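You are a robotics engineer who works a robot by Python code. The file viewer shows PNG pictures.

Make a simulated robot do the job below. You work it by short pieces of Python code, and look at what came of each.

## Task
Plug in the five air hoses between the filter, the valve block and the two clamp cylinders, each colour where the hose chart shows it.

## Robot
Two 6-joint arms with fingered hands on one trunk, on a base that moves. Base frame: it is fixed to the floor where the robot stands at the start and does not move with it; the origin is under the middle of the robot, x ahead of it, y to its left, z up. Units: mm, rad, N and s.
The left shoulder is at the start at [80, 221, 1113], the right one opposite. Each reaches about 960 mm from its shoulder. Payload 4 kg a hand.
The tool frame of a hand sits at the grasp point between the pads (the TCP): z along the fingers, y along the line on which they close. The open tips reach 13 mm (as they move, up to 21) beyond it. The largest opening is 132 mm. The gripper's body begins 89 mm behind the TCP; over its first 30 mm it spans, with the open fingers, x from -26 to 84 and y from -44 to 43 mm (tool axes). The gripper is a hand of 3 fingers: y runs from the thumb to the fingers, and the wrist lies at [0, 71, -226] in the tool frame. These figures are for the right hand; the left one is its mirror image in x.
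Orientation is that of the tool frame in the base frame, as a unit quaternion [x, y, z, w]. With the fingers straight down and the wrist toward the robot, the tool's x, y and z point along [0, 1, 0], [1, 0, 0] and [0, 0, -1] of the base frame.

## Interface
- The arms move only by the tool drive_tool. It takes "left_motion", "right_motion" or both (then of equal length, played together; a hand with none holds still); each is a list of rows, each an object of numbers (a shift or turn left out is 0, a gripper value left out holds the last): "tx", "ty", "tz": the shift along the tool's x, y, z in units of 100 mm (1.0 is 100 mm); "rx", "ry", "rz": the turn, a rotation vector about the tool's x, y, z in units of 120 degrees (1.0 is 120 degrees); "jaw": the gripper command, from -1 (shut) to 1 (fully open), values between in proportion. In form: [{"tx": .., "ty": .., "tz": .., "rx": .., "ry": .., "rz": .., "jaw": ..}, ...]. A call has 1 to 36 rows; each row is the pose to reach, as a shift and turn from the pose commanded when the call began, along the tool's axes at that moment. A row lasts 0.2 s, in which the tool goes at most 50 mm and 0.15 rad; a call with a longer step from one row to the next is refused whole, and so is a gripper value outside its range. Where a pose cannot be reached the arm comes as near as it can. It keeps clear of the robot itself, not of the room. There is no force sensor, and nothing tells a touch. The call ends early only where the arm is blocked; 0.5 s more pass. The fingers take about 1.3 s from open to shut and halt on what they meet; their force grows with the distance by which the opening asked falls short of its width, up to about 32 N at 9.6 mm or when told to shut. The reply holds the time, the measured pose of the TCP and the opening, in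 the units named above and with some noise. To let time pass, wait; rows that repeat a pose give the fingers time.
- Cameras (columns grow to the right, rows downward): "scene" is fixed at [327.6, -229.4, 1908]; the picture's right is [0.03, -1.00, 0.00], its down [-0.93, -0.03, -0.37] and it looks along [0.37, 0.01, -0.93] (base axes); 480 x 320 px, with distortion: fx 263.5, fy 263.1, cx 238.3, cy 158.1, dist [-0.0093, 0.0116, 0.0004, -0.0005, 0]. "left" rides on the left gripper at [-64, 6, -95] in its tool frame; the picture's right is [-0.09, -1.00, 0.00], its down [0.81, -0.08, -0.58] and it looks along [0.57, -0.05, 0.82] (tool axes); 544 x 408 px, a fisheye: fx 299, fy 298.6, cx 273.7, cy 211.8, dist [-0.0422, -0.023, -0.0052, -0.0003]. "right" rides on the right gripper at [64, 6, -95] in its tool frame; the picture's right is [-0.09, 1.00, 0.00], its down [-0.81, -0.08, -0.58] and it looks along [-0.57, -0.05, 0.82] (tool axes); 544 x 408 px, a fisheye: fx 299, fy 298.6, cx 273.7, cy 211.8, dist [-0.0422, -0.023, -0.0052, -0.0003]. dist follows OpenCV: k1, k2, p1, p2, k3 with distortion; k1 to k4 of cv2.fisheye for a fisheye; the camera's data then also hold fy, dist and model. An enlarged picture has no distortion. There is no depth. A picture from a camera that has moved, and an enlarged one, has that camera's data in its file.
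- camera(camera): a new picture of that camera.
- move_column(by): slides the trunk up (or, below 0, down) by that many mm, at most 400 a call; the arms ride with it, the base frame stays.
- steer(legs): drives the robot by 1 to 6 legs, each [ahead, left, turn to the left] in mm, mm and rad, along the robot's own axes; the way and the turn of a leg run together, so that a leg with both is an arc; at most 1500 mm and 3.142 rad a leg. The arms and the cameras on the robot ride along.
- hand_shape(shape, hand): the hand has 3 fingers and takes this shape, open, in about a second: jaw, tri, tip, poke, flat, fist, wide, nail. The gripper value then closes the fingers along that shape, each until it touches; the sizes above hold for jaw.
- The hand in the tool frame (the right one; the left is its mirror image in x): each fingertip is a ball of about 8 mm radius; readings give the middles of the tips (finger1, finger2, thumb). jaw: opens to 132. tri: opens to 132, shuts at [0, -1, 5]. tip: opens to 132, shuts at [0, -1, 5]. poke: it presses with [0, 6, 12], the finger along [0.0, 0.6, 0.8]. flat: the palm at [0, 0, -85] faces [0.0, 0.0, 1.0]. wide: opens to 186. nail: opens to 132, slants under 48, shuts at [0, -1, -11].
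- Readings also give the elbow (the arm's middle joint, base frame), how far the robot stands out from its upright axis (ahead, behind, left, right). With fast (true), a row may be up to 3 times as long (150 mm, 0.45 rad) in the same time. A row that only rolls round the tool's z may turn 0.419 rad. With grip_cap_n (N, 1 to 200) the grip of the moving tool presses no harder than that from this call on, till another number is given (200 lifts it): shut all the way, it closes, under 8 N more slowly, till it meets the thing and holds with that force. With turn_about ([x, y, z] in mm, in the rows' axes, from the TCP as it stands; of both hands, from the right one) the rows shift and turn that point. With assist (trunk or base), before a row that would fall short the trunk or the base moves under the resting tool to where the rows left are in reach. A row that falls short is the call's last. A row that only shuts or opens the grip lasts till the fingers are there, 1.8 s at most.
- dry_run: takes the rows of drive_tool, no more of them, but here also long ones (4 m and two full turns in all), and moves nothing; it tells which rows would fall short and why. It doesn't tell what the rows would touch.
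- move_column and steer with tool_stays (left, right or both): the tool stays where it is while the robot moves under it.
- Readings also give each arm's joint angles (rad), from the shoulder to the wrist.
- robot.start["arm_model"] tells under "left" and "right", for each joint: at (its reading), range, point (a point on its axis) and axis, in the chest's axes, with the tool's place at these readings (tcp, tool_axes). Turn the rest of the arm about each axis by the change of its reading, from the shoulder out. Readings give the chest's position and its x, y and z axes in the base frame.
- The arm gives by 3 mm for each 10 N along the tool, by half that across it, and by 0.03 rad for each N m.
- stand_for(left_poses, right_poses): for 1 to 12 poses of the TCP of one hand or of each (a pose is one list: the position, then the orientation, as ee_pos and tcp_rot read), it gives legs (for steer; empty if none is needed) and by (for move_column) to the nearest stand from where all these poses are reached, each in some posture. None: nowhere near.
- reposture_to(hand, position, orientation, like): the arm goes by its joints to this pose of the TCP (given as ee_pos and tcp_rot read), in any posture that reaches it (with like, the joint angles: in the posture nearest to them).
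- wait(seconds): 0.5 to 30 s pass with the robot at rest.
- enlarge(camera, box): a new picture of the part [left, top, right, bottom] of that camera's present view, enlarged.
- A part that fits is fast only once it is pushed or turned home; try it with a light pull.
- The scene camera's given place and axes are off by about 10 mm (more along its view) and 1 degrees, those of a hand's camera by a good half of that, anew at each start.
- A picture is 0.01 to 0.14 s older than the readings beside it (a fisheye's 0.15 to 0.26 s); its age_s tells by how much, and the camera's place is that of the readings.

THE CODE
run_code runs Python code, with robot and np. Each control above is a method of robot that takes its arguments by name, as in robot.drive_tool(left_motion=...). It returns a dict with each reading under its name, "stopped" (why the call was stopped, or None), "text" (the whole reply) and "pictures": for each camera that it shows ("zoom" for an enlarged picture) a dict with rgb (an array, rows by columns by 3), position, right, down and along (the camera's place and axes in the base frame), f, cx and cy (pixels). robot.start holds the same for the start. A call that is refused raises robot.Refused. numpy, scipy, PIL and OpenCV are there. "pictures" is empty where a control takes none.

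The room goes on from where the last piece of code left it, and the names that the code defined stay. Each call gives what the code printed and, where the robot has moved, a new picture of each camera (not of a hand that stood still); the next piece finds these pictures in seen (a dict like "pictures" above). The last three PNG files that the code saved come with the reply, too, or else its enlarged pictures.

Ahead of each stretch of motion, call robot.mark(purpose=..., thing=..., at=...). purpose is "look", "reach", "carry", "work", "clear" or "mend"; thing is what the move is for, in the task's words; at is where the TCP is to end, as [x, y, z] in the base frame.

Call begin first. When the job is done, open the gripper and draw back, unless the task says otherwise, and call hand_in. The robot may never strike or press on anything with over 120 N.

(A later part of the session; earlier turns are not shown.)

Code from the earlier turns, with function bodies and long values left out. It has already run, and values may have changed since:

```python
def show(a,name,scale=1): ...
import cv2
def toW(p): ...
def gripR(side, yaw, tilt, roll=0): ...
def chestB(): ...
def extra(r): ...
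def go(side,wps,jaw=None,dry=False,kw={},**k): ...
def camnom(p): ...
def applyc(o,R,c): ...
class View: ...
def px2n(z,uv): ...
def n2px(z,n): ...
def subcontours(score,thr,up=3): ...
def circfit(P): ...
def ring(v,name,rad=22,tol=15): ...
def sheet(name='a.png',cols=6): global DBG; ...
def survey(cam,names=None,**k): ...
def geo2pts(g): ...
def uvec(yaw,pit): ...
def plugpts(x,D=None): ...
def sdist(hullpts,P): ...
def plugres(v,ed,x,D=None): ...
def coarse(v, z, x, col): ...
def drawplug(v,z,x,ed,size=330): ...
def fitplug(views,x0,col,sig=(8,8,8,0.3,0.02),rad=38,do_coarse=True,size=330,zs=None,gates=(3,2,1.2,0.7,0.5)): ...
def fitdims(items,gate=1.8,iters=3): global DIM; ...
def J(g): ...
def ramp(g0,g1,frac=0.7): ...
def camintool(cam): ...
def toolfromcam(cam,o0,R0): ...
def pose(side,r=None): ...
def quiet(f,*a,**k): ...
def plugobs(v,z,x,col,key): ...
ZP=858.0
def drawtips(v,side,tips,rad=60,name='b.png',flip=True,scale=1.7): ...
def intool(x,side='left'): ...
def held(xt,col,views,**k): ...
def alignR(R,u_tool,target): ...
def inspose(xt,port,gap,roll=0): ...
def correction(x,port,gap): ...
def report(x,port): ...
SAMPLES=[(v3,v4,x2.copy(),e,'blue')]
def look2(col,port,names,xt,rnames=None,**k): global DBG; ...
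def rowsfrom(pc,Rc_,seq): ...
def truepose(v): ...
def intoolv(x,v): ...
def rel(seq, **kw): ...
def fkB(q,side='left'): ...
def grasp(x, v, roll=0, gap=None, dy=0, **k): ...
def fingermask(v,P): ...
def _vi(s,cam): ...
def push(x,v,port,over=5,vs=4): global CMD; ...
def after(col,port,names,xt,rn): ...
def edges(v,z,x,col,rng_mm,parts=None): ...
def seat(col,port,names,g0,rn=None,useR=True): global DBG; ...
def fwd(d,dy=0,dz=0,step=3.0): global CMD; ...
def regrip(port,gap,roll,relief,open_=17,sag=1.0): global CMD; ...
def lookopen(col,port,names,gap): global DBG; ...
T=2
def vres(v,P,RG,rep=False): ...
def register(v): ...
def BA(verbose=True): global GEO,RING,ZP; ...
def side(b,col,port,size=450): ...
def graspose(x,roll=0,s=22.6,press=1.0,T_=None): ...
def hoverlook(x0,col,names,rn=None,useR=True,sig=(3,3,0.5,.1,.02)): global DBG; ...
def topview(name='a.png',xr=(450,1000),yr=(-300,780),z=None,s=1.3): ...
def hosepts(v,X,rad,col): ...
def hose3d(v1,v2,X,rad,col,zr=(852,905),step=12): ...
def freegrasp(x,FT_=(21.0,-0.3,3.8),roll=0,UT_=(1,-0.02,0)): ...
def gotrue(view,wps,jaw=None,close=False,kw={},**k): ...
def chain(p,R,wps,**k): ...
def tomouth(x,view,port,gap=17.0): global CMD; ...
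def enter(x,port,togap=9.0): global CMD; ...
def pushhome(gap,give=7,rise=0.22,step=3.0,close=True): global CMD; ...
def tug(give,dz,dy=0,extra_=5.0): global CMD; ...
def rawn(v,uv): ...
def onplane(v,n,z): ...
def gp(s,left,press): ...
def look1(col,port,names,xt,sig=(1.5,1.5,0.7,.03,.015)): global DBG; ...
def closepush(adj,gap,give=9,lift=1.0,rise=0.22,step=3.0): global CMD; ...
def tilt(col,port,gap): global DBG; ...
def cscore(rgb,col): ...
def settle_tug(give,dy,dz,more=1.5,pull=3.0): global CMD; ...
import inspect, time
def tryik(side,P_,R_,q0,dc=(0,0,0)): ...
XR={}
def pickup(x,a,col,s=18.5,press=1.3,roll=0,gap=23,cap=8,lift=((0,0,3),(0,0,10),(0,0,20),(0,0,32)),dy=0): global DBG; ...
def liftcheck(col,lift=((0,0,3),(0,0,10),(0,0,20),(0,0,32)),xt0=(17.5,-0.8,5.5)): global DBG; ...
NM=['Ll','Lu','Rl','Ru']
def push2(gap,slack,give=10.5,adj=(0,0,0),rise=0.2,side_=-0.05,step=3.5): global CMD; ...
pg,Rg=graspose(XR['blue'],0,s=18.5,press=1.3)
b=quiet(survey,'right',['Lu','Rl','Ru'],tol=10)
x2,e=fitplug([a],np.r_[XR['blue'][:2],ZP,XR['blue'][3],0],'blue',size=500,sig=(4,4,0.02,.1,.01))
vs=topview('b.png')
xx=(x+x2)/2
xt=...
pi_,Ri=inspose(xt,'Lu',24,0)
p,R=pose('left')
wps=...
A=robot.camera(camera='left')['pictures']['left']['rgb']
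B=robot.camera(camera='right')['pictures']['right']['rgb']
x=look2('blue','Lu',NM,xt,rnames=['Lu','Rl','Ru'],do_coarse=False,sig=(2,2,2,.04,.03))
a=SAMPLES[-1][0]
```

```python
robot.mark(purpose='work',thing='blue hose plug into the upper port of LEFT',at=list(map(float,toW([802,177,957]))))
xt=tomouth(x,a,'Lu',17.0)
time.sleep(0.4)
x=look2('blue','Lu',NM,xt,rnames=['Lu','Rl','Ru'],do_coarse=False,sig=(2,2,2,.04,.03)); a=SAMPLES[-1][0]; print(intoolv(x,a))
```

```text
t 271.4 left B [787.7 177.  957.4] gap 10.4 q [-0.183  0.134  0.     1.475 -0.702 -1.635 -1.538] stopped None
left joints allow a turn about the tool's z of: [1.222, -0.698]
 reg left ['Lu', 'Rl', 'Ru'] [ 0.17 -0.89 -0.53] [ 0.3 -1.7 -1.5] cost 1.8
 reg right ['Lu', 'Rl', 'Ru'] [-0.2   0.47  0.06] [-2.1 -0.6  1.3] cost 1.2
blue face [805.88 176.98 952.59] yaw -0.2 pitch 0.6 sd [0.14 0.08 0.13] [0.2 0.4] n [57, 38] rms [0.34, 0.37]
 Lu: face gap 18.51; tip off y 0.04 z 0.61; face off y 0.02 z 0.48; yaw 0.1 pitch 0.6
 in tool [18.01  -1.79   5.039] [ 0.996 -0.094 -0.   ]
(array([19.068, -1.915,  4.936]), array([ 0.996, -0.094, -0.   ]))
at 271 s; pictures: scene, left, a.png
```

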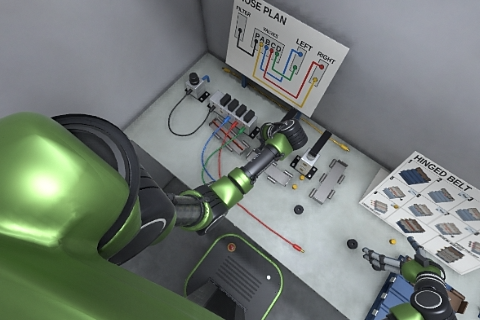

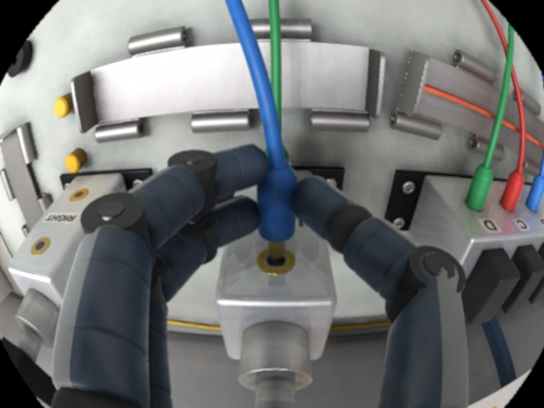

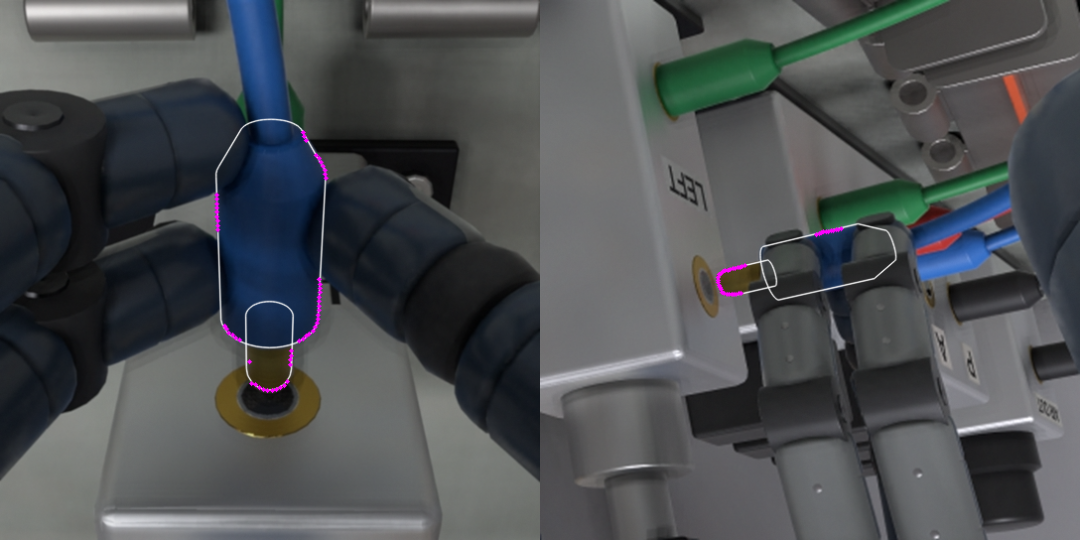

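```python
CMD=truepose(a)[0]
enter(x,'Lu',togap=4.0)
g=seat('blue','Lu',NM,7,rn=['Rl','Ru'])
```

```text
t 273.3 left B [799.3 177.7 955.6] gap 10.1 q [-0.176  0.171  0.     1.426 -0.7   -1.623 -1.536] stopped None
left joints allow a turn about the tool's z of: [1.222, -0.698]
 moved [11.6   0.72 -1.85] [[-12.5, 11.2, 5.3], [11.8, 12.9, 5.0], [-0.2, -13.8, 4.1]]
 Lu gap by rim 7.00 hand [798.9 177.2 956.2] give [ 2.3 -0.4  0.6] face in tool x 18.4 chest [ 276.9  -47.2 1575.3]
at 273 s; pictures: scene, left, b.png
```

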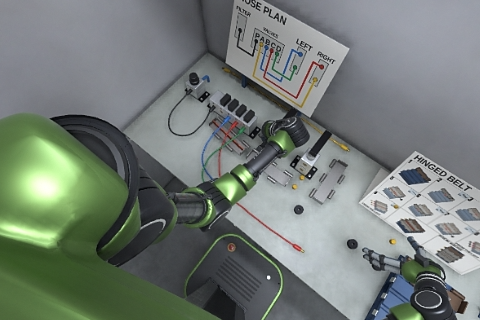

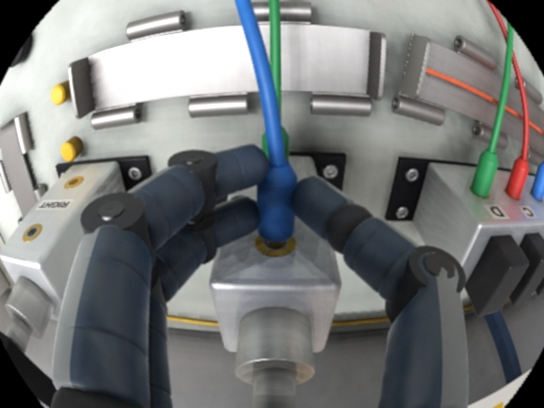

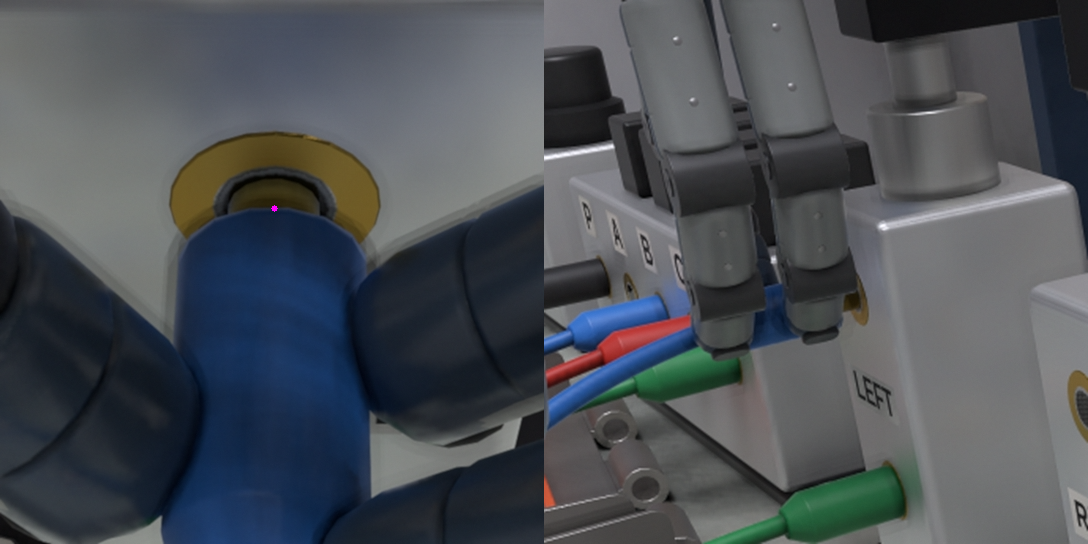

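```python
regrip('Lu',9.3,0,2.3,sag=0.3)
xo,ao=lookopen('blue','Lu',NM,6.4)
```

```text
t 274.4 left B [791.2 178.7 956.5] gap 15.9 q [-0.178  0.138  0.     1.466 -0.702 -1.618 -1.518] stopped None
left joints allow a turn about the tool's z of: [1.396, -0.698]
[[-11.1, 15.7, 5.1], [12.1, 16.2, 5.6], [0.1, -17.6, 4.6]]
 reg left ['Lu', 'Rl', 'Ru'] [-0.84  1.15  2.04] [ 0.2 -0.3  0.4] cost 7.2
blue face [817.48 176.64 951.74] yaw 0.7 pitch 2.8 sd [0.24 0.05 0.22] [0.2 0.7] n [86] rms [0.41]
 Lu: face gap 6.90; tip off y -0.02 z 0.27; face off y -0.26 z -0.37; yaw 1.0 pitch 2.8
 in tool [23.996 -0.969  4.529] [ 0.995 -0.103 -0.019] axis at x=0 [0.    1.511 4.997] give [-1.1  0.8 -0.2]
at 274 s; pictures: scene, left, a.png
```

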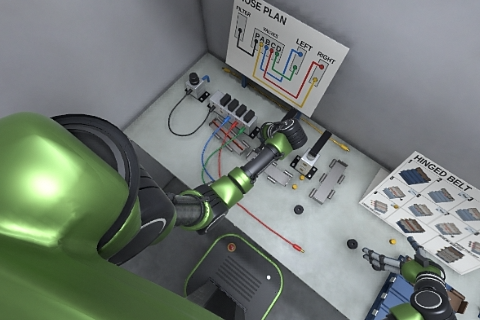

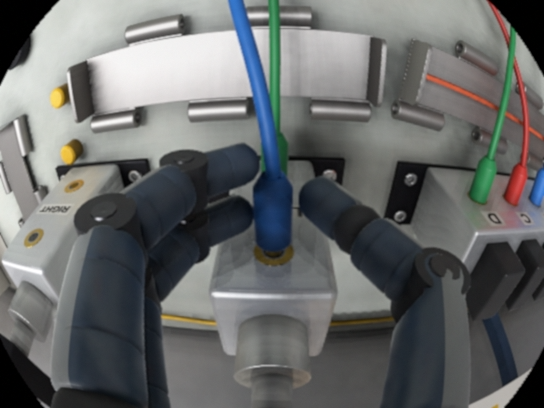

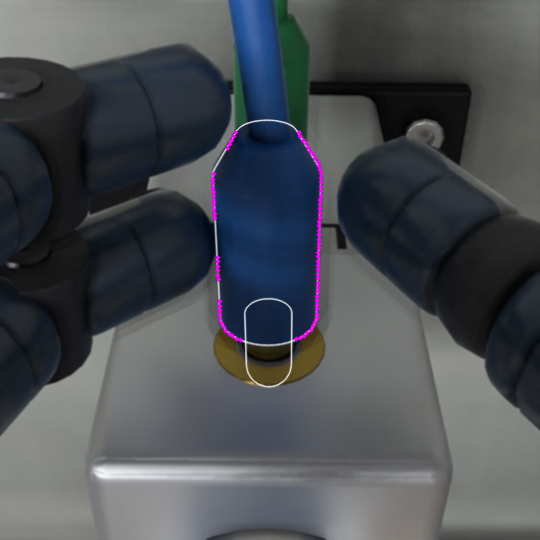

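```python
push2(6.9,0,give=10,adj=(1.5,0,-0.3))
g=seat('blue','Lu',NM,3,rn=['Rl','Ru'])
```

```text
t 276.5 left B [803.3 177.6 956.3] gap 9.0 q [-0.175  0.185  0.     1.407 -0.7   -1.618 -1.524] stopped None
left joints allow a turn about the tool's z of: [1.396, -0.698]
 moved [12.12 -1.17 -0.11] [[-12.3, 9.6, 5.8], [12.3, 12.3, 4.8], [0.5, -11.4, 2.1]]
 Lu gap by rim 0.90 hand [803.4 177.8 956.4] give [7.2 0.3 0.6] face in tool x 20.0 chest [ 273.8  -46.6 1574.6]
at 277 s; pictures: scene, left, b.png
```

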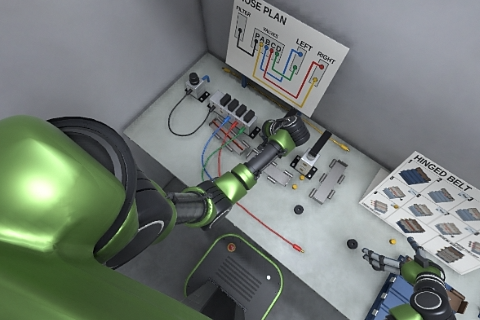

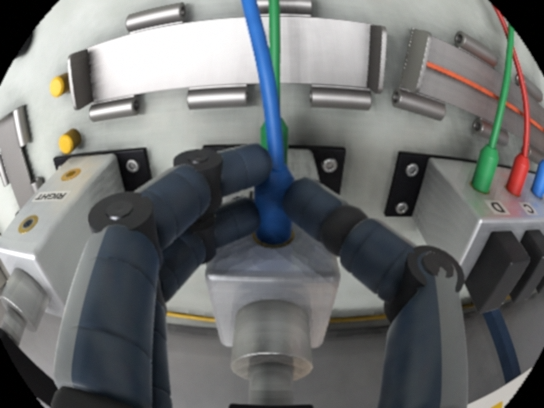

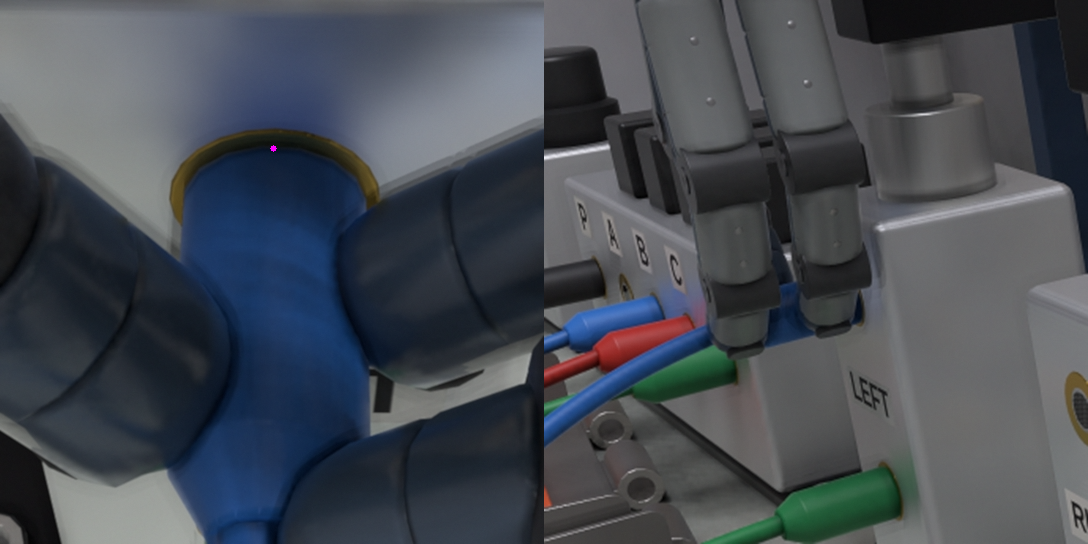

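```python
settle_tug(7.2,0.3,0.6,more=2.5,pull=5.5)
g=seat('blue','Lu',NM,3,rn=['Rl','Ru'])
```

```text
t 278.1 left B [801.6 178.5 957.2] gap 9.0 q [-0.176  0.161  0.     1.442 -0.702 -1.613 -1.517] stopped None
left joints allow a turn about the tool's z of: [1.396, -0.698]
 moved [-1.75  0.91  0.8 ] [[-12.3, 9.6, 5.8], [12.3, 12.3, 4.8], [0.5, -11.4, 2.1]]
 Lu gap by rim 0.70 hand [802.7 178.  956.7] give [-4.8 -0.1 -0.3] face in tool x 20.8 chest [ 277.5  -45.2 1574.7]
at 278 s; pictures: scene, b.png
```

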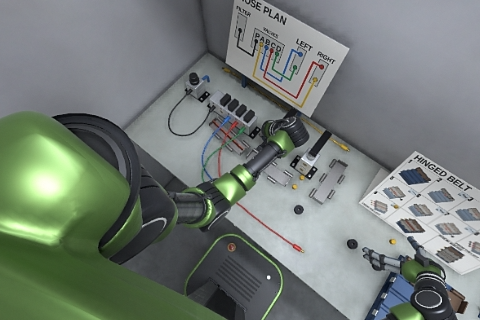

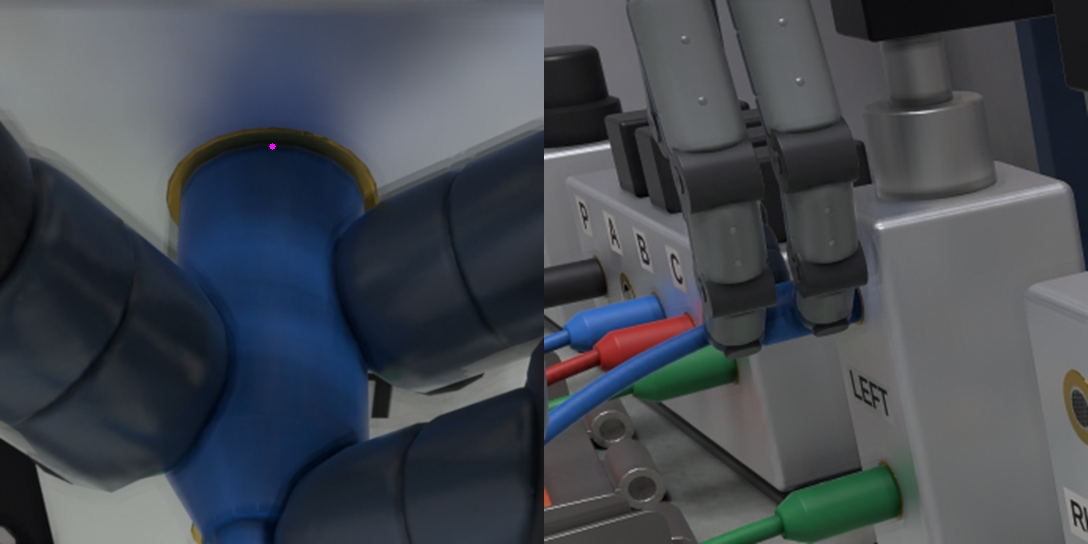

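```python
vs=quiet(survey,'scene',['Rl','Ru','A'],tol=10); b=quiet(survey,'right',['Rl','Ru'],tol=10); quiet(register,b); DBG=[]
xy,e=fitplug([vs,b],[1040,-62,ZP,-np.pi/2,0],'yellow',size=500,sig=(10,10,0.3,.2,.01)); sheet('a.png',cols=2)
z1=vs.zoom(np.array([1000,0,900.]),170); z2=b.zoom(np.array([980,0,930.]),170)
show(np.hstack([cv2.resize(z1['rgb'],(960,640)),cv2.resize(z2['rgb'][::-1,::-1],(int(640*z2['rgb'].shape[1]/z2['rgb'].shape[0]),640))]),'b.png')
topview('c.png',xr=(700,1150),yr=(-350,750),s=1.4)
```

```text
yellow face [1036.19  -74.14  859.86] yaw -89.9 pitch -0.8 sd [0.19 0.19 0.15] [0.5 0.4] n [154, 94] rms [0.13, 0.42]
at 278 s; pictures: a.png, b.png, c.png
```

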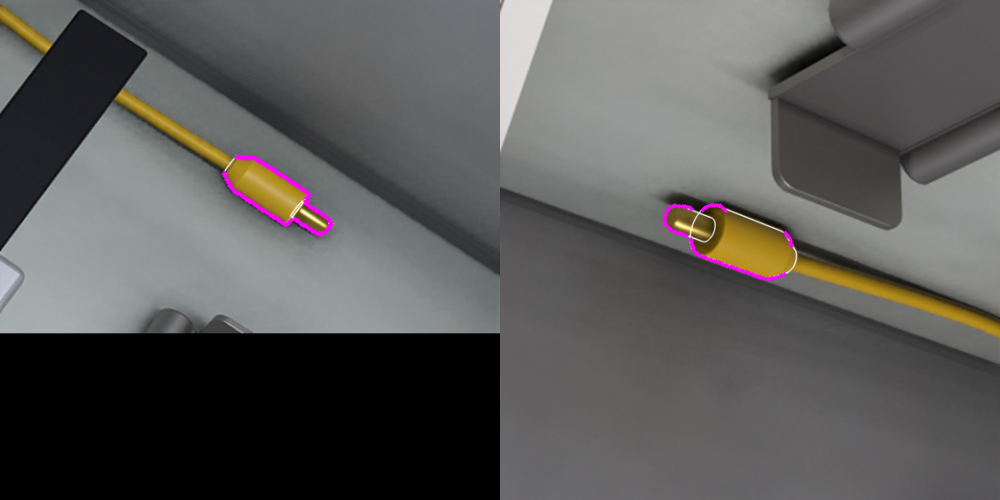

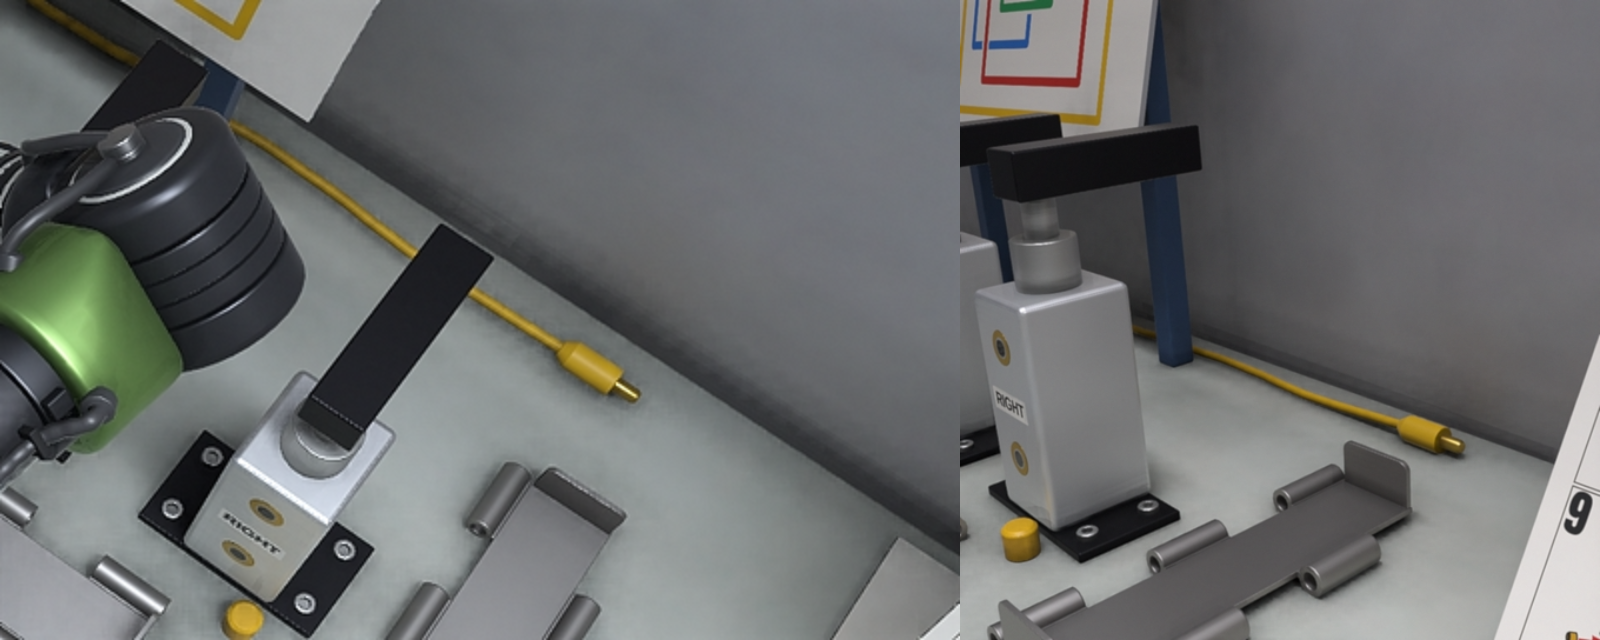

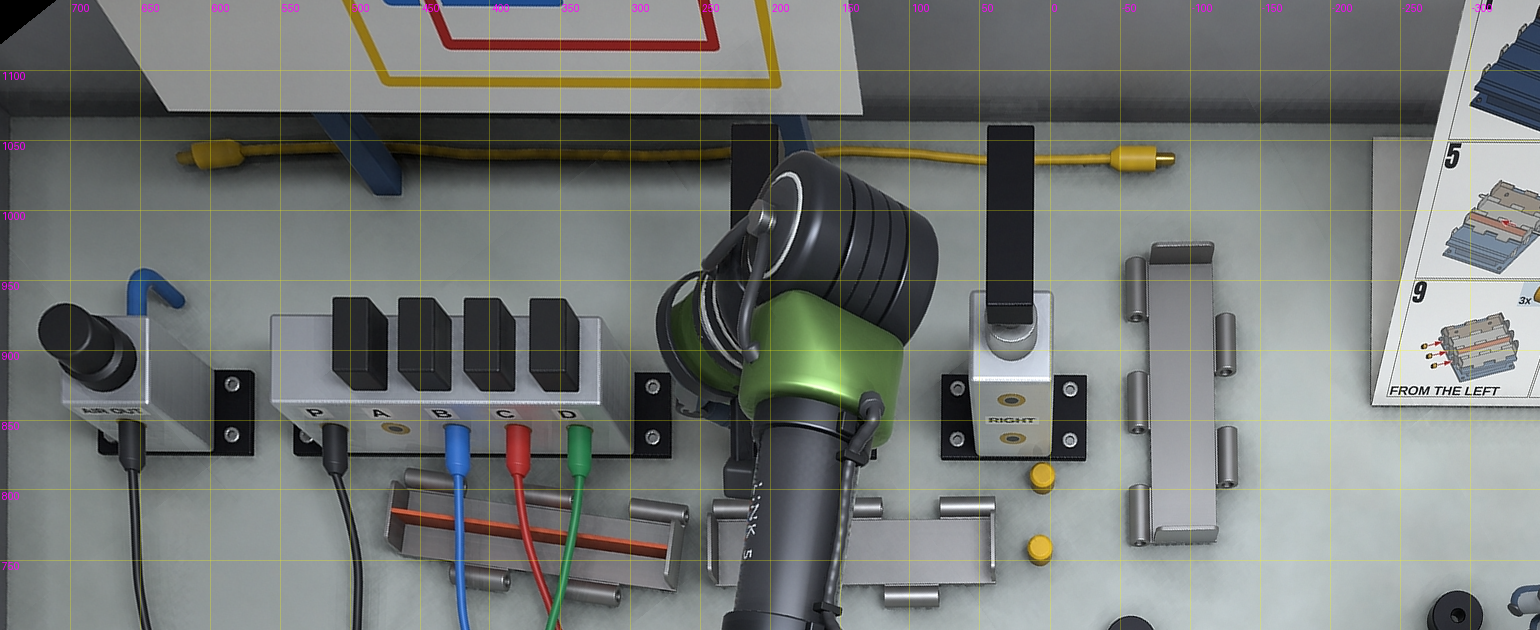

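```python
Zs={}
Zs['s1']=(vs,vs.zoom(np.array([1070,745,950.]),170)); Zs['r1']=(b,b.zoom(np.array([1070,745,1150.]),330))
Zs['s2']=(vs,vs.zoom(np.array([1060,-150,851.]),70)); Zs['r2']=(b,b.zoom(np.array([1060,-100,851.]),50))
def norm(im):
    im=im.astype(float); lo,hi=np.percentile(im,1),np.percentile(im,90); return np.clip((im-lo)/(hi-lo)*230+10,0,255).astype(np.uint8)
for k in Zs: print(k,Zs[k][1]['rgb'].shape)
show(np.hstack([cv2.resize(norm(Zs['s1'][1]['rgb']),(960,640)),cv2.resize(norm(Zs['r1'][1]['rgb']),(int(640*544/408),640))]),'a.png')
show(np.hstack([cv2.resize(norm(Zs['s2'][1]['rgb']),(960,640)),cv2.resize(norm(Zs['r2'][1]['rgb']),(int(640*544/408),640))]),'b.png')
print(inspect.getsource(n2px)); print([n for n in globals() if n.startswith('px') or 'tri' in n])
print([m for m in dir(vs) if not m.startswith('__')])
```

```text
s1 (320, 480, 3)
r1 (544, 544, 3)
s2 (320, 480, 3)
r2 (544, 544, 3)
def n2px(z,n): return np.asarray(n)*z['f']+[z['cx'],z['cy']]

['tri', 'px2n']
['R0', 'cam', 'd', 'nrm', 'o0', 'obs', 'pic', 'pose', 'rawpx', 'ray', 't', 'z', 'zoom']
at 278 s; pictures: a.png, b.png
```

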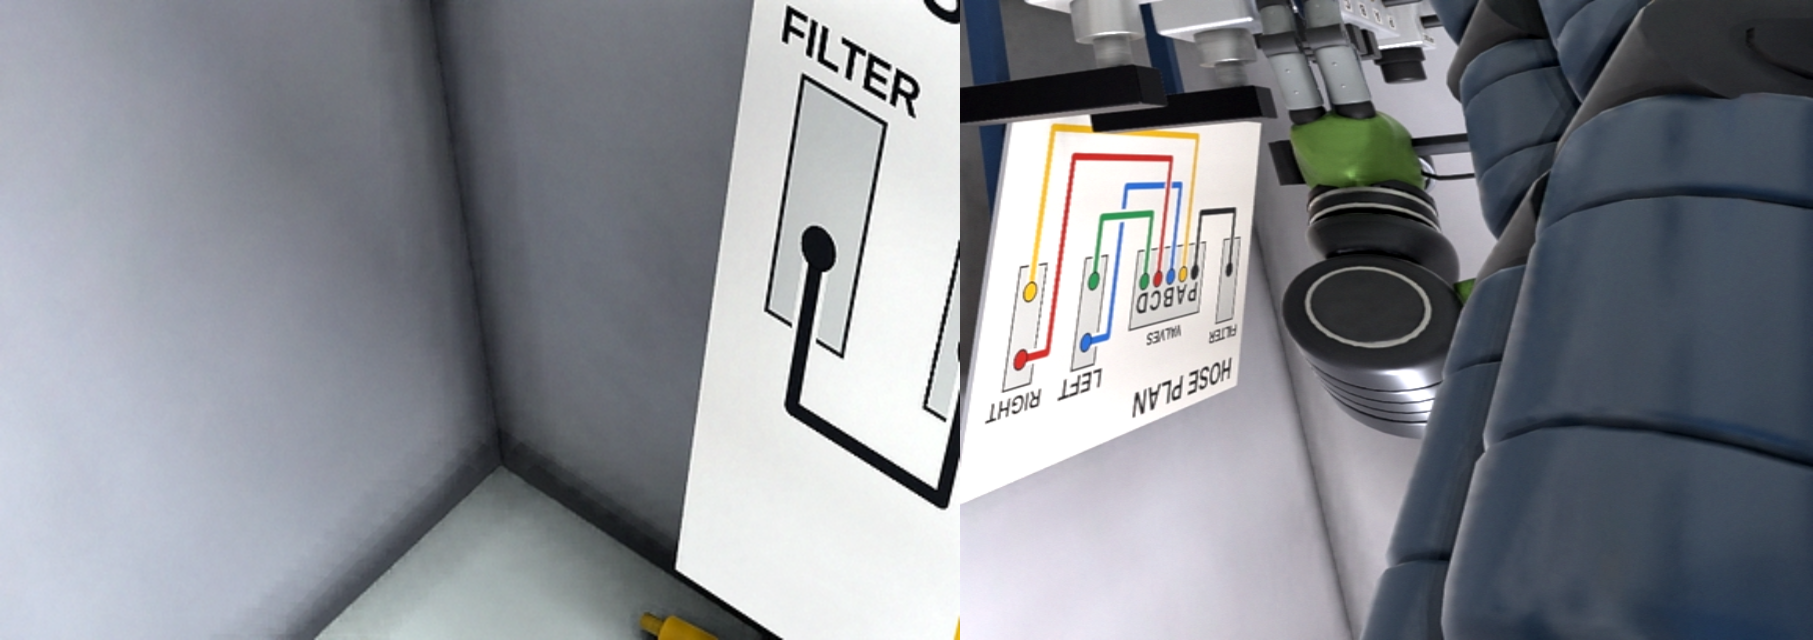

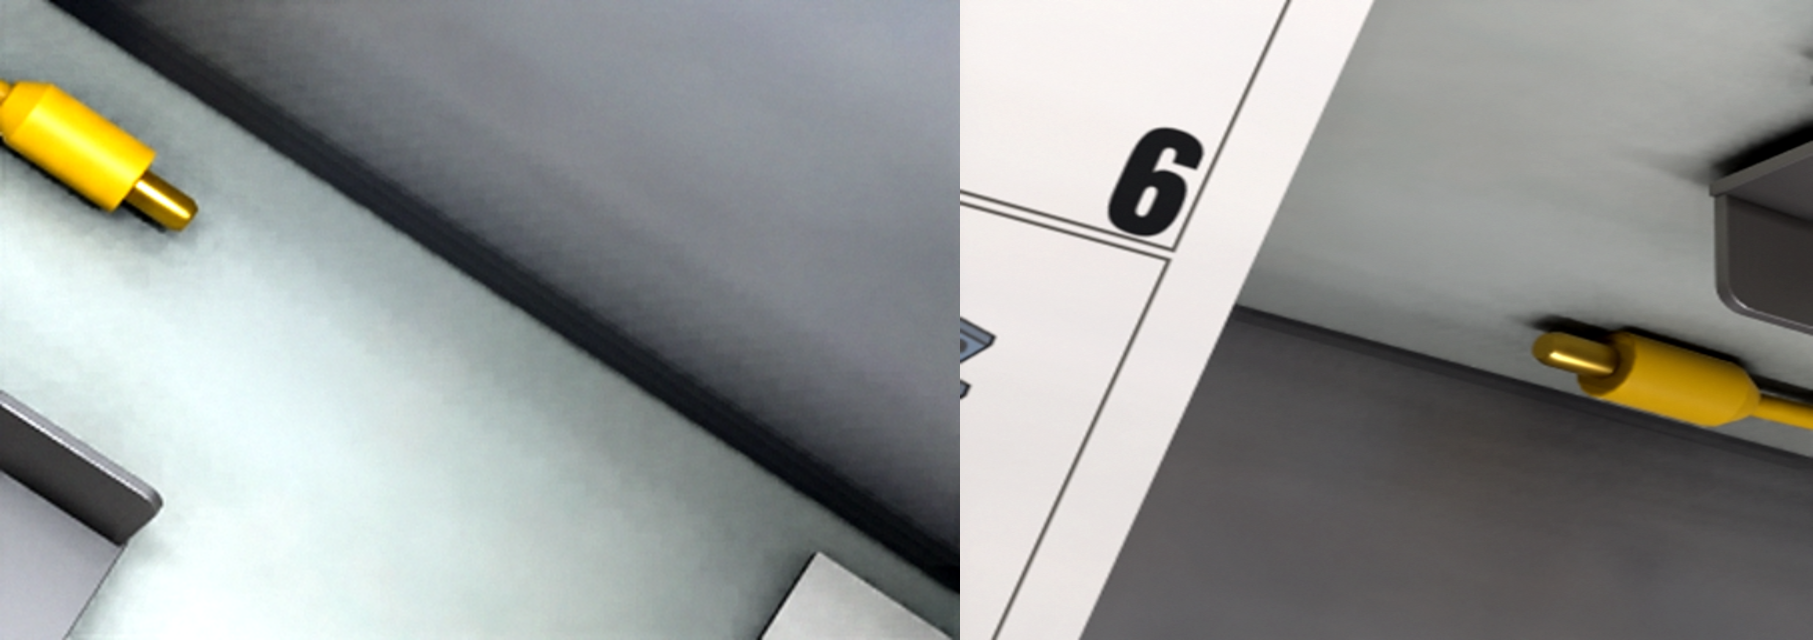

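```python
def zray(v,z,uv):
    o,d=v.ray(px2n(z,np.array(uv,float))); return o,np.ravel(d)
def zplane(v,z,uv,h):
    o,d=zray(v,z,uv); return o+d*(h-o[2])/d[2]
def ztri(*obs):
    A=np.zeros((3,3));B=np.zeros(3); rs=[zray(*o) for o in obs]
    for o,d in rs: M=np.eye(3)-np.outer(d,d); A+=M; B+=M@o
    X=np.linalg.solve(A,B); return X.round(1),[round(float(np.linalg.norm(np.cross(X-o,d))),1) for o,d in rs]
S=lambda u,v:((u+.5)/2-.5,(v+.5)/2-.5); Rr_=lambda u,v:((u-960+.5)*544/853-.5,(v+.5)*544/640-.5)
for us in [(433,0),(467,230),(501,460)]:
    for ur in [(1258,240),(1352,635)]:
        o1,d1=zray(*Zs['s1'],S(*us)); o2,d2=zray(*Zs['r1'],Rr_(*ur)); t=np.linalg.solve(np.c_[d1[:2],-d2[:2]],(o2-o1)[:2]); print((o1+d1*t[0]).round(0),(o2+d2*t[1]).round(0))
print('bench corner',zplane(*Zs['s1'],S(501,466),851))
print('edge',[zplane(*Zs['s2'],S(*u),851).round(1) for u in [(50,2),(500,300),(955,592)]],[zplane(*Zs['r2'],Rr_(*u),851).round(1) for u in [(1236,305),(1812,457)]])
print('plate corner',zplane(*Zs['s2'],S(122,546),851),zplane(*Zs['r2'],Rr_(1712,186),851))
Zs['s3']=(vs,vs.zoom(np.array([930,-20,950.]),110)); Zs['r3']=(b,b.zoom(np.array([930,-20,950.]),110))
show(np.hstack([cv2.resize(Zs['s3'][1]['rgb'],(1200,800),interpolation=cv2.INTER_CUBIC),cv2.resize(Zs['r3'][1]['rgb'],(800,800),interpolation=cv2.INTER_CUBIC)]),'a.png')
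```

```text
[1079.  754. 1110.] [1079.  754. 1168.]
[1079.  754. 1111.] [1079.  754. 1632.]
[1080.  755.  990.] [1080.  755. 1168.]
[1079.  755.  991.] [1079.  755. 1632.]
[1080.  756.  843.] [1080.  756. 1168.]
[1080.  756.  843.] [1080.  756. 1633.]
bench corner [1071.588  747.501  851.   ]
edge [array([1068.2,  -39.5,  851. ]), array([1066.7, -151.8,  851. ]), array([1067.1, -259.4,  851. ])] [array([1068.5, -127.2,  851. ]), array([1069.1,    6.6,  851. ])]
plate corner [ 967.027 -116.229  851.   ] [ 973.294 -105.29   851.   ]
at 278 s; pictures: a.png
```

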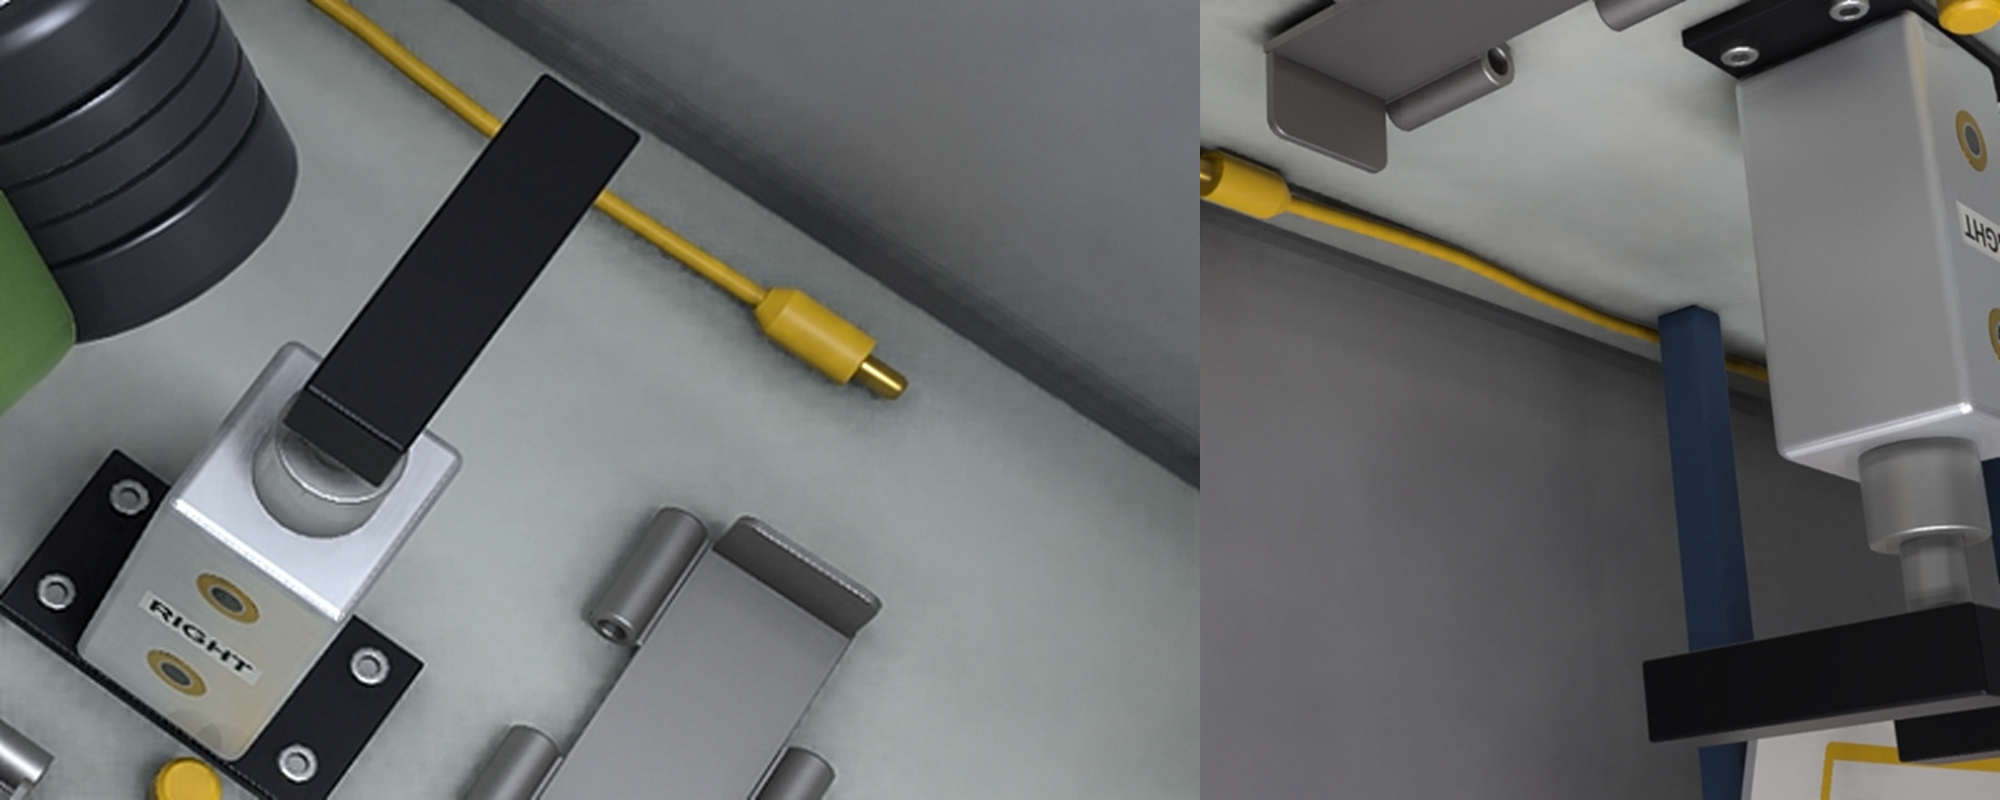

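```python
S3=lambda u,v:(*Zs['s3'],((u+.5)/2.5-.5,(v+.5)/2.5-.5)); R3=lambda u,v:(*Zs['r3'],((u-1200+.5)*544/800-.5,(v+.5)*544/800-.5))
print('clamp top rear right',ztri(S3(641,136),R3(1650,742)))
print('clamp top front right',ztri(S3(405,450),R3(1984,694)))
print('flange top right',ztri(S3(881,603),R3(1270,130)))
print('flange top left',ztri(S3(745,517),R3(1383,171)))
print('knuckle front centre',ztri(S3(613,629),R3(1497,66)))
print('knuckle rear top',ztri(S3(685,512),R3(1405,128)))
print('cyl top rear right',ztri(S3(460,458),R3(1781,452)))
print('post foot',[zplane(*R3(*u),851).round() for u in[(1660,317),(1696,305),(1719,314)]])
# finger joints in the tool frame from the left camera (disc centres), at several openings
vl=View('left'); pt,Rt=truepose(vl)
def intoolray(uv,xp):
    o,d=vl.ray(rawn(vl,uv)); o=Rt.T@(o-pt); d=Rt.T@np.ravel(d); return (o+d*(xp-o[0])/d[0]).round(1)
for nm,uv,xp in [('f2 distal g12',(189,161),-22),('f2 mid g12',(110,211),-23),('th mid g12',(440,268),-11),('f2 distal g29',(163,162),-22),('f2 mid g29',(87,215),-23),('th mid g29',(455,273),-11)]:
    print(nm,intoolray(uv,xp),intoolray(uv,xp-2))
for nm,uv in [('th distal g12',(350,228)),('th distal g29',(372,230))]: print(nm,intoolray(uv,-6))
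print(robot.start['text'][:3000] if 'text' in robot.start else list(robot.start))
```

```text
clamp top rear right (array([ 943. ,   12.5, 1046.1]), [0.0, 0.0])
clamp top front right (array([ 838.6,   13.3, 1046. ]), [0.0, 0.0])
flange top right (array([ 963.1, -113.2,  884.4]), [0.1, 0.1])
flange top left (array([961.5, -71. , 884.4]), [0.4, 0.4])
knuckle front centre (array([923.1, -61.6, 861.2]), [0.2, 0.2])
knuckle rear top (array([963. , -58.8, 865.6]), [0.1, 0.1])
cyl top rear right (array([881.8,   1. , 974.8]), [0.1, 0.1])
post foot [array([1035.,  173.,  851.]), array([1016.,  173.,  851.]), array([1016.,  190.,  851.])]
f2 distal g12 [-22.   28.3 -17.7] [-24.   27.1 -21.8]
f2 mid g12 [-23.   40.2 -46.9] [-25.   38.4 -49.5]
th mid g12 [-11.  -44.6 -45.2] [-13.  -42.5 -47.2]
f2 distal g29 [-22.   36.1 -19.3] [-24.   34.5 -23.3]
f2 mid g29 [-23.   45.7 -49.2] [-25.   43.5 -51.7]
th mid g29 [-11.  -49.5 -47.3] [-13.  -47.2 -49.3]
th distal g12 [ -6.  -22.6 -22.7]
th distal g29 [ -6.  -30.2 -22.9]
time: 0.0
left_ee_pos: [727.9, 221.6, 582.9]
left_tcp_rot: [0.685, 0.685, 0.174, 0.174]
left_finger_gap: 131.9
left_shape: jaw
left_fingertips: [[-11.9, 74.2, 5.7], [12.5, 73.7, 4.7], [-0.4, -75.1, 3.8]]
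left_joint angles: [0.0, 0.646, 0.0, 0.979, 0.0, -1.82, 0.0]
left_elbow: [335.8, 221.7, 836.4]
right_ee_pos: [273.4, -202.0, 1165.6]
right_tcp_rot: [0.707, 0.707, -0.001, -0.001]
right_finger_gap: 132.0
right_shape: jaw
right_fingertips: [[12.2, 74.2, 4.4], [-11.9, 73.8, 4.7], [-0.4, -75.3, 3.8]]
right_joint angles: [-0.073, 1.347, 0.0, 2.239, -0.051, 2.002, 0.035]
right_elbow: [452.4, -194.1, 1066.3]
trunk travel left (down, up): [-365.0, 475.0]
robot x, y, heading: [-1.4, 0.3, 0.001]
stands out: [807.0, 290.0, 293.0, 297.0]
chest position: [3.8, 1.6, 1112.2]
chest axes: [[1.0, 0.0, -0.0034], [0.0, 1.0, -0.0001], [0.0034, 0.0001, 1.0]]
at 278 s; pictures: none, as the robot has not moved
```

```python
vl=quiet(survey,'left',NM,tol=6,rad=16); quiet(register,vl); pt,Rt=truepose(vl)
Zs['lf']=(vl,vl.zoom(pt+Rt@np.array([-18,33,-30.]),32)); Zs['rf']=(b,b.zoom(pt+Rt@np.array([0,33,-40.]),55))
show(np.hstack([cv2.resize(Zs['lf'][1]['rgb'],(816,816),interpolation=cv2.INTER_CUBIC),cv2.resize(Zs['rf'][1]['rgb'],(816,816),interpolation=cv2.INTER_CUBIC)]),'a.png'); print(Zs['lf'][1]['rgb'].shape,Zs['rf'][1]['rgb'].shape)
Zs['rg']=(b,b.zoom(pt+Rt@np.array([0,40,-140.]),170)); show(Zs['rg'][1]['rgb'][::-1,::-1],'b.png',1.5)
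```

```text
(544, 544, 3) (544, 544, 3)
at 278 s; pictures: a.png, b.png
```

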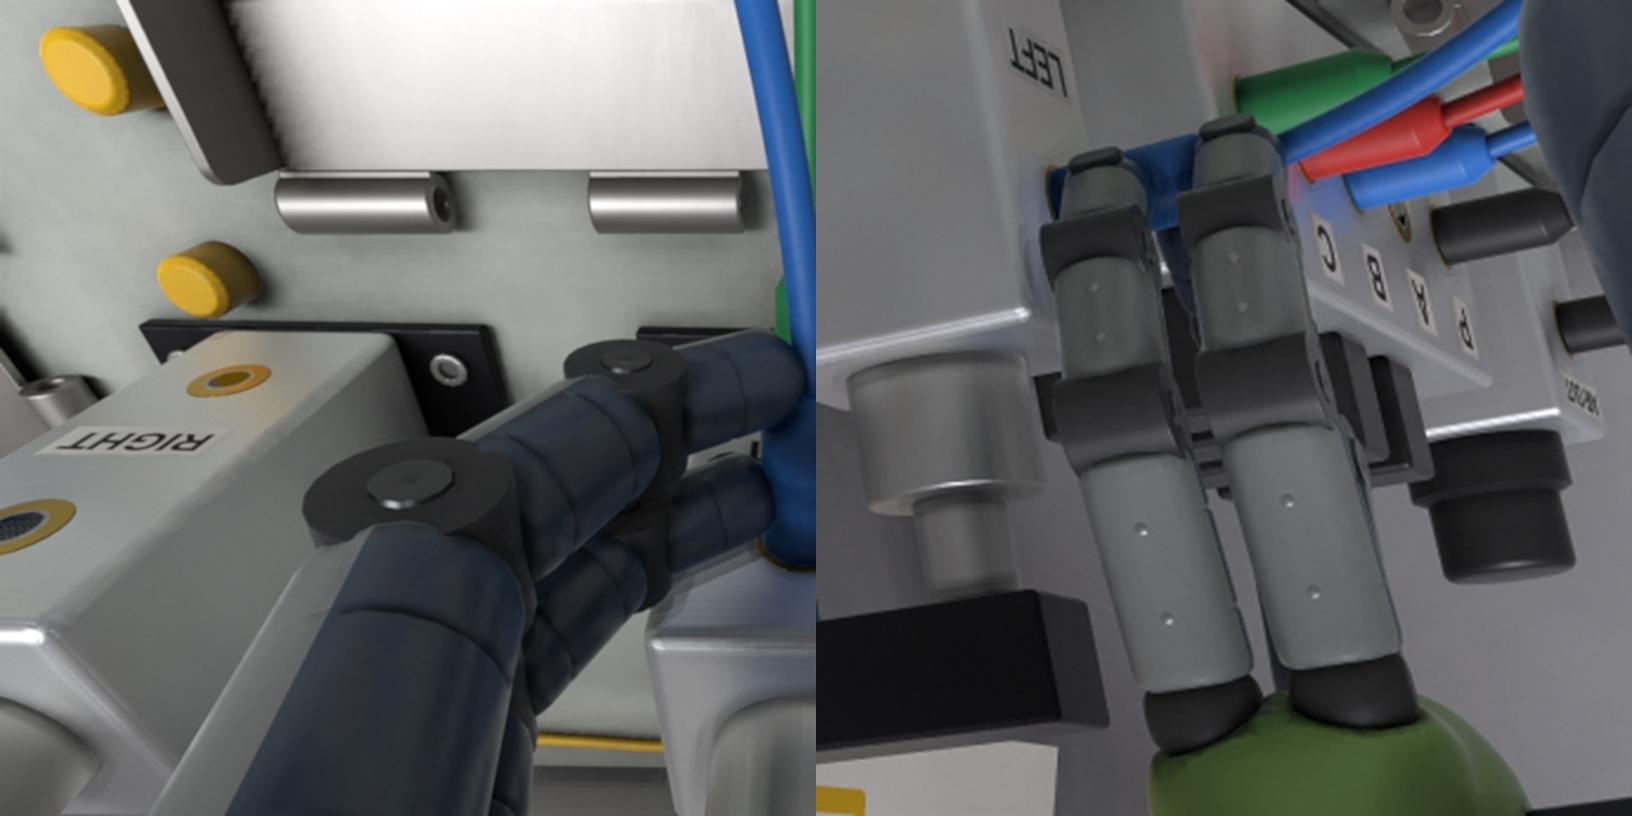

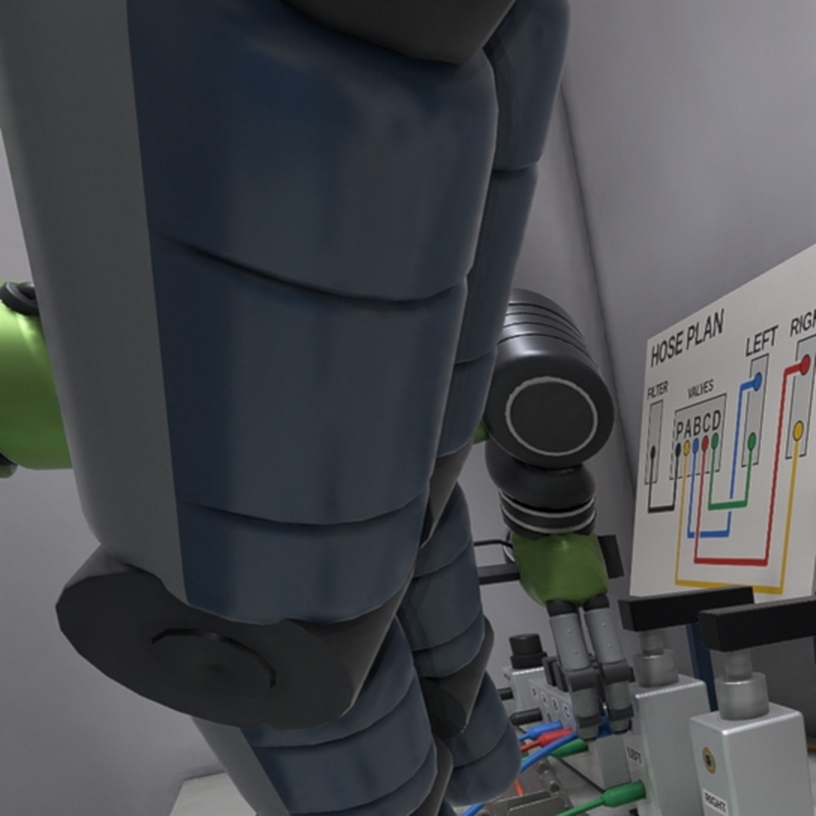

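```python
LF=lambda u,v:(*Zs['lf'],((u+.5)/1.5-.5,(v+.5)/1.5-.5)); RF=lambda u,v:(*Zs['rf'],((u-816+.5)/1.5-.5,(v+.5)/1.5-.5))
for nm,o in [('distal',(LF(625,361),RF(1288,213))),('middle',(LF(410,482),RF(1322,380)))]:
    X,e=ztri(*o); print(nm,(Rt.T@(X-pt)).round(1),e)
# disc radii
for nm,u1,u2,xp in [('distal',LF(565,372),LF(686,368),-22.5),('middle',LF(303,505),LF(514,485),-23.5)]:
    P_=[]
    for u in(u1,u2):
        o,d=zray(*u); o=Rt.T@(o-pt); d=Rt.T@d; P_.append(o+d*(xp-o[0])/d[0])
    print(nm,np.round(P_,1),np.linalg.norm(P_[0]-P_[1])/2)
RG=lambda u,v:(*Zs['rg'],((815-u+.5)/1.5-.5,(815-v+.5)/1.5-.5))
def atY(u,y):
    o,d=zray(*u); o=Rt.T@(o-pt); d=Rt.T@d; return (o+d*(y-o[1])/d[1]).round(0)
print('wrist disc',atY(RG(551,412),71+55),'right edge',atY(RG(614,410),71+40),'ring',atY(RG(596,510),50),atY(RG(500,500),50),'palm',atY(RG(606,570),20),'plate',atY(RG(622,573),0),atY(RG(620,537),0), 'finger base',atY(RG(595,602),35))
```

```text
distal [-20.3  27.1 -11.6] [0.1, 0.1]
middle [-20.9  39.9 -43.4] [0.1, 0.1]
distal [[-22.5  32.  -21. ]
 [-22.5  18.2 -17. ]] 7.172074295573177
middle [[-23.5  44.2 -50.9]
 [-23.5  29.1 -45.8]] 7.982761460284419
wrist disc [  -7.  126. -205.] right edge [  31.  111. -208.] ring [  22.   50. -154.] [ -34.   50. -165.] palm [  27.   20. -113.] plate [  42.    0. -109.] [  47.    0. -135.] finger base [ 11.  35. -93.]
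at 278 s; pictures: none, as the robot has not moved
```

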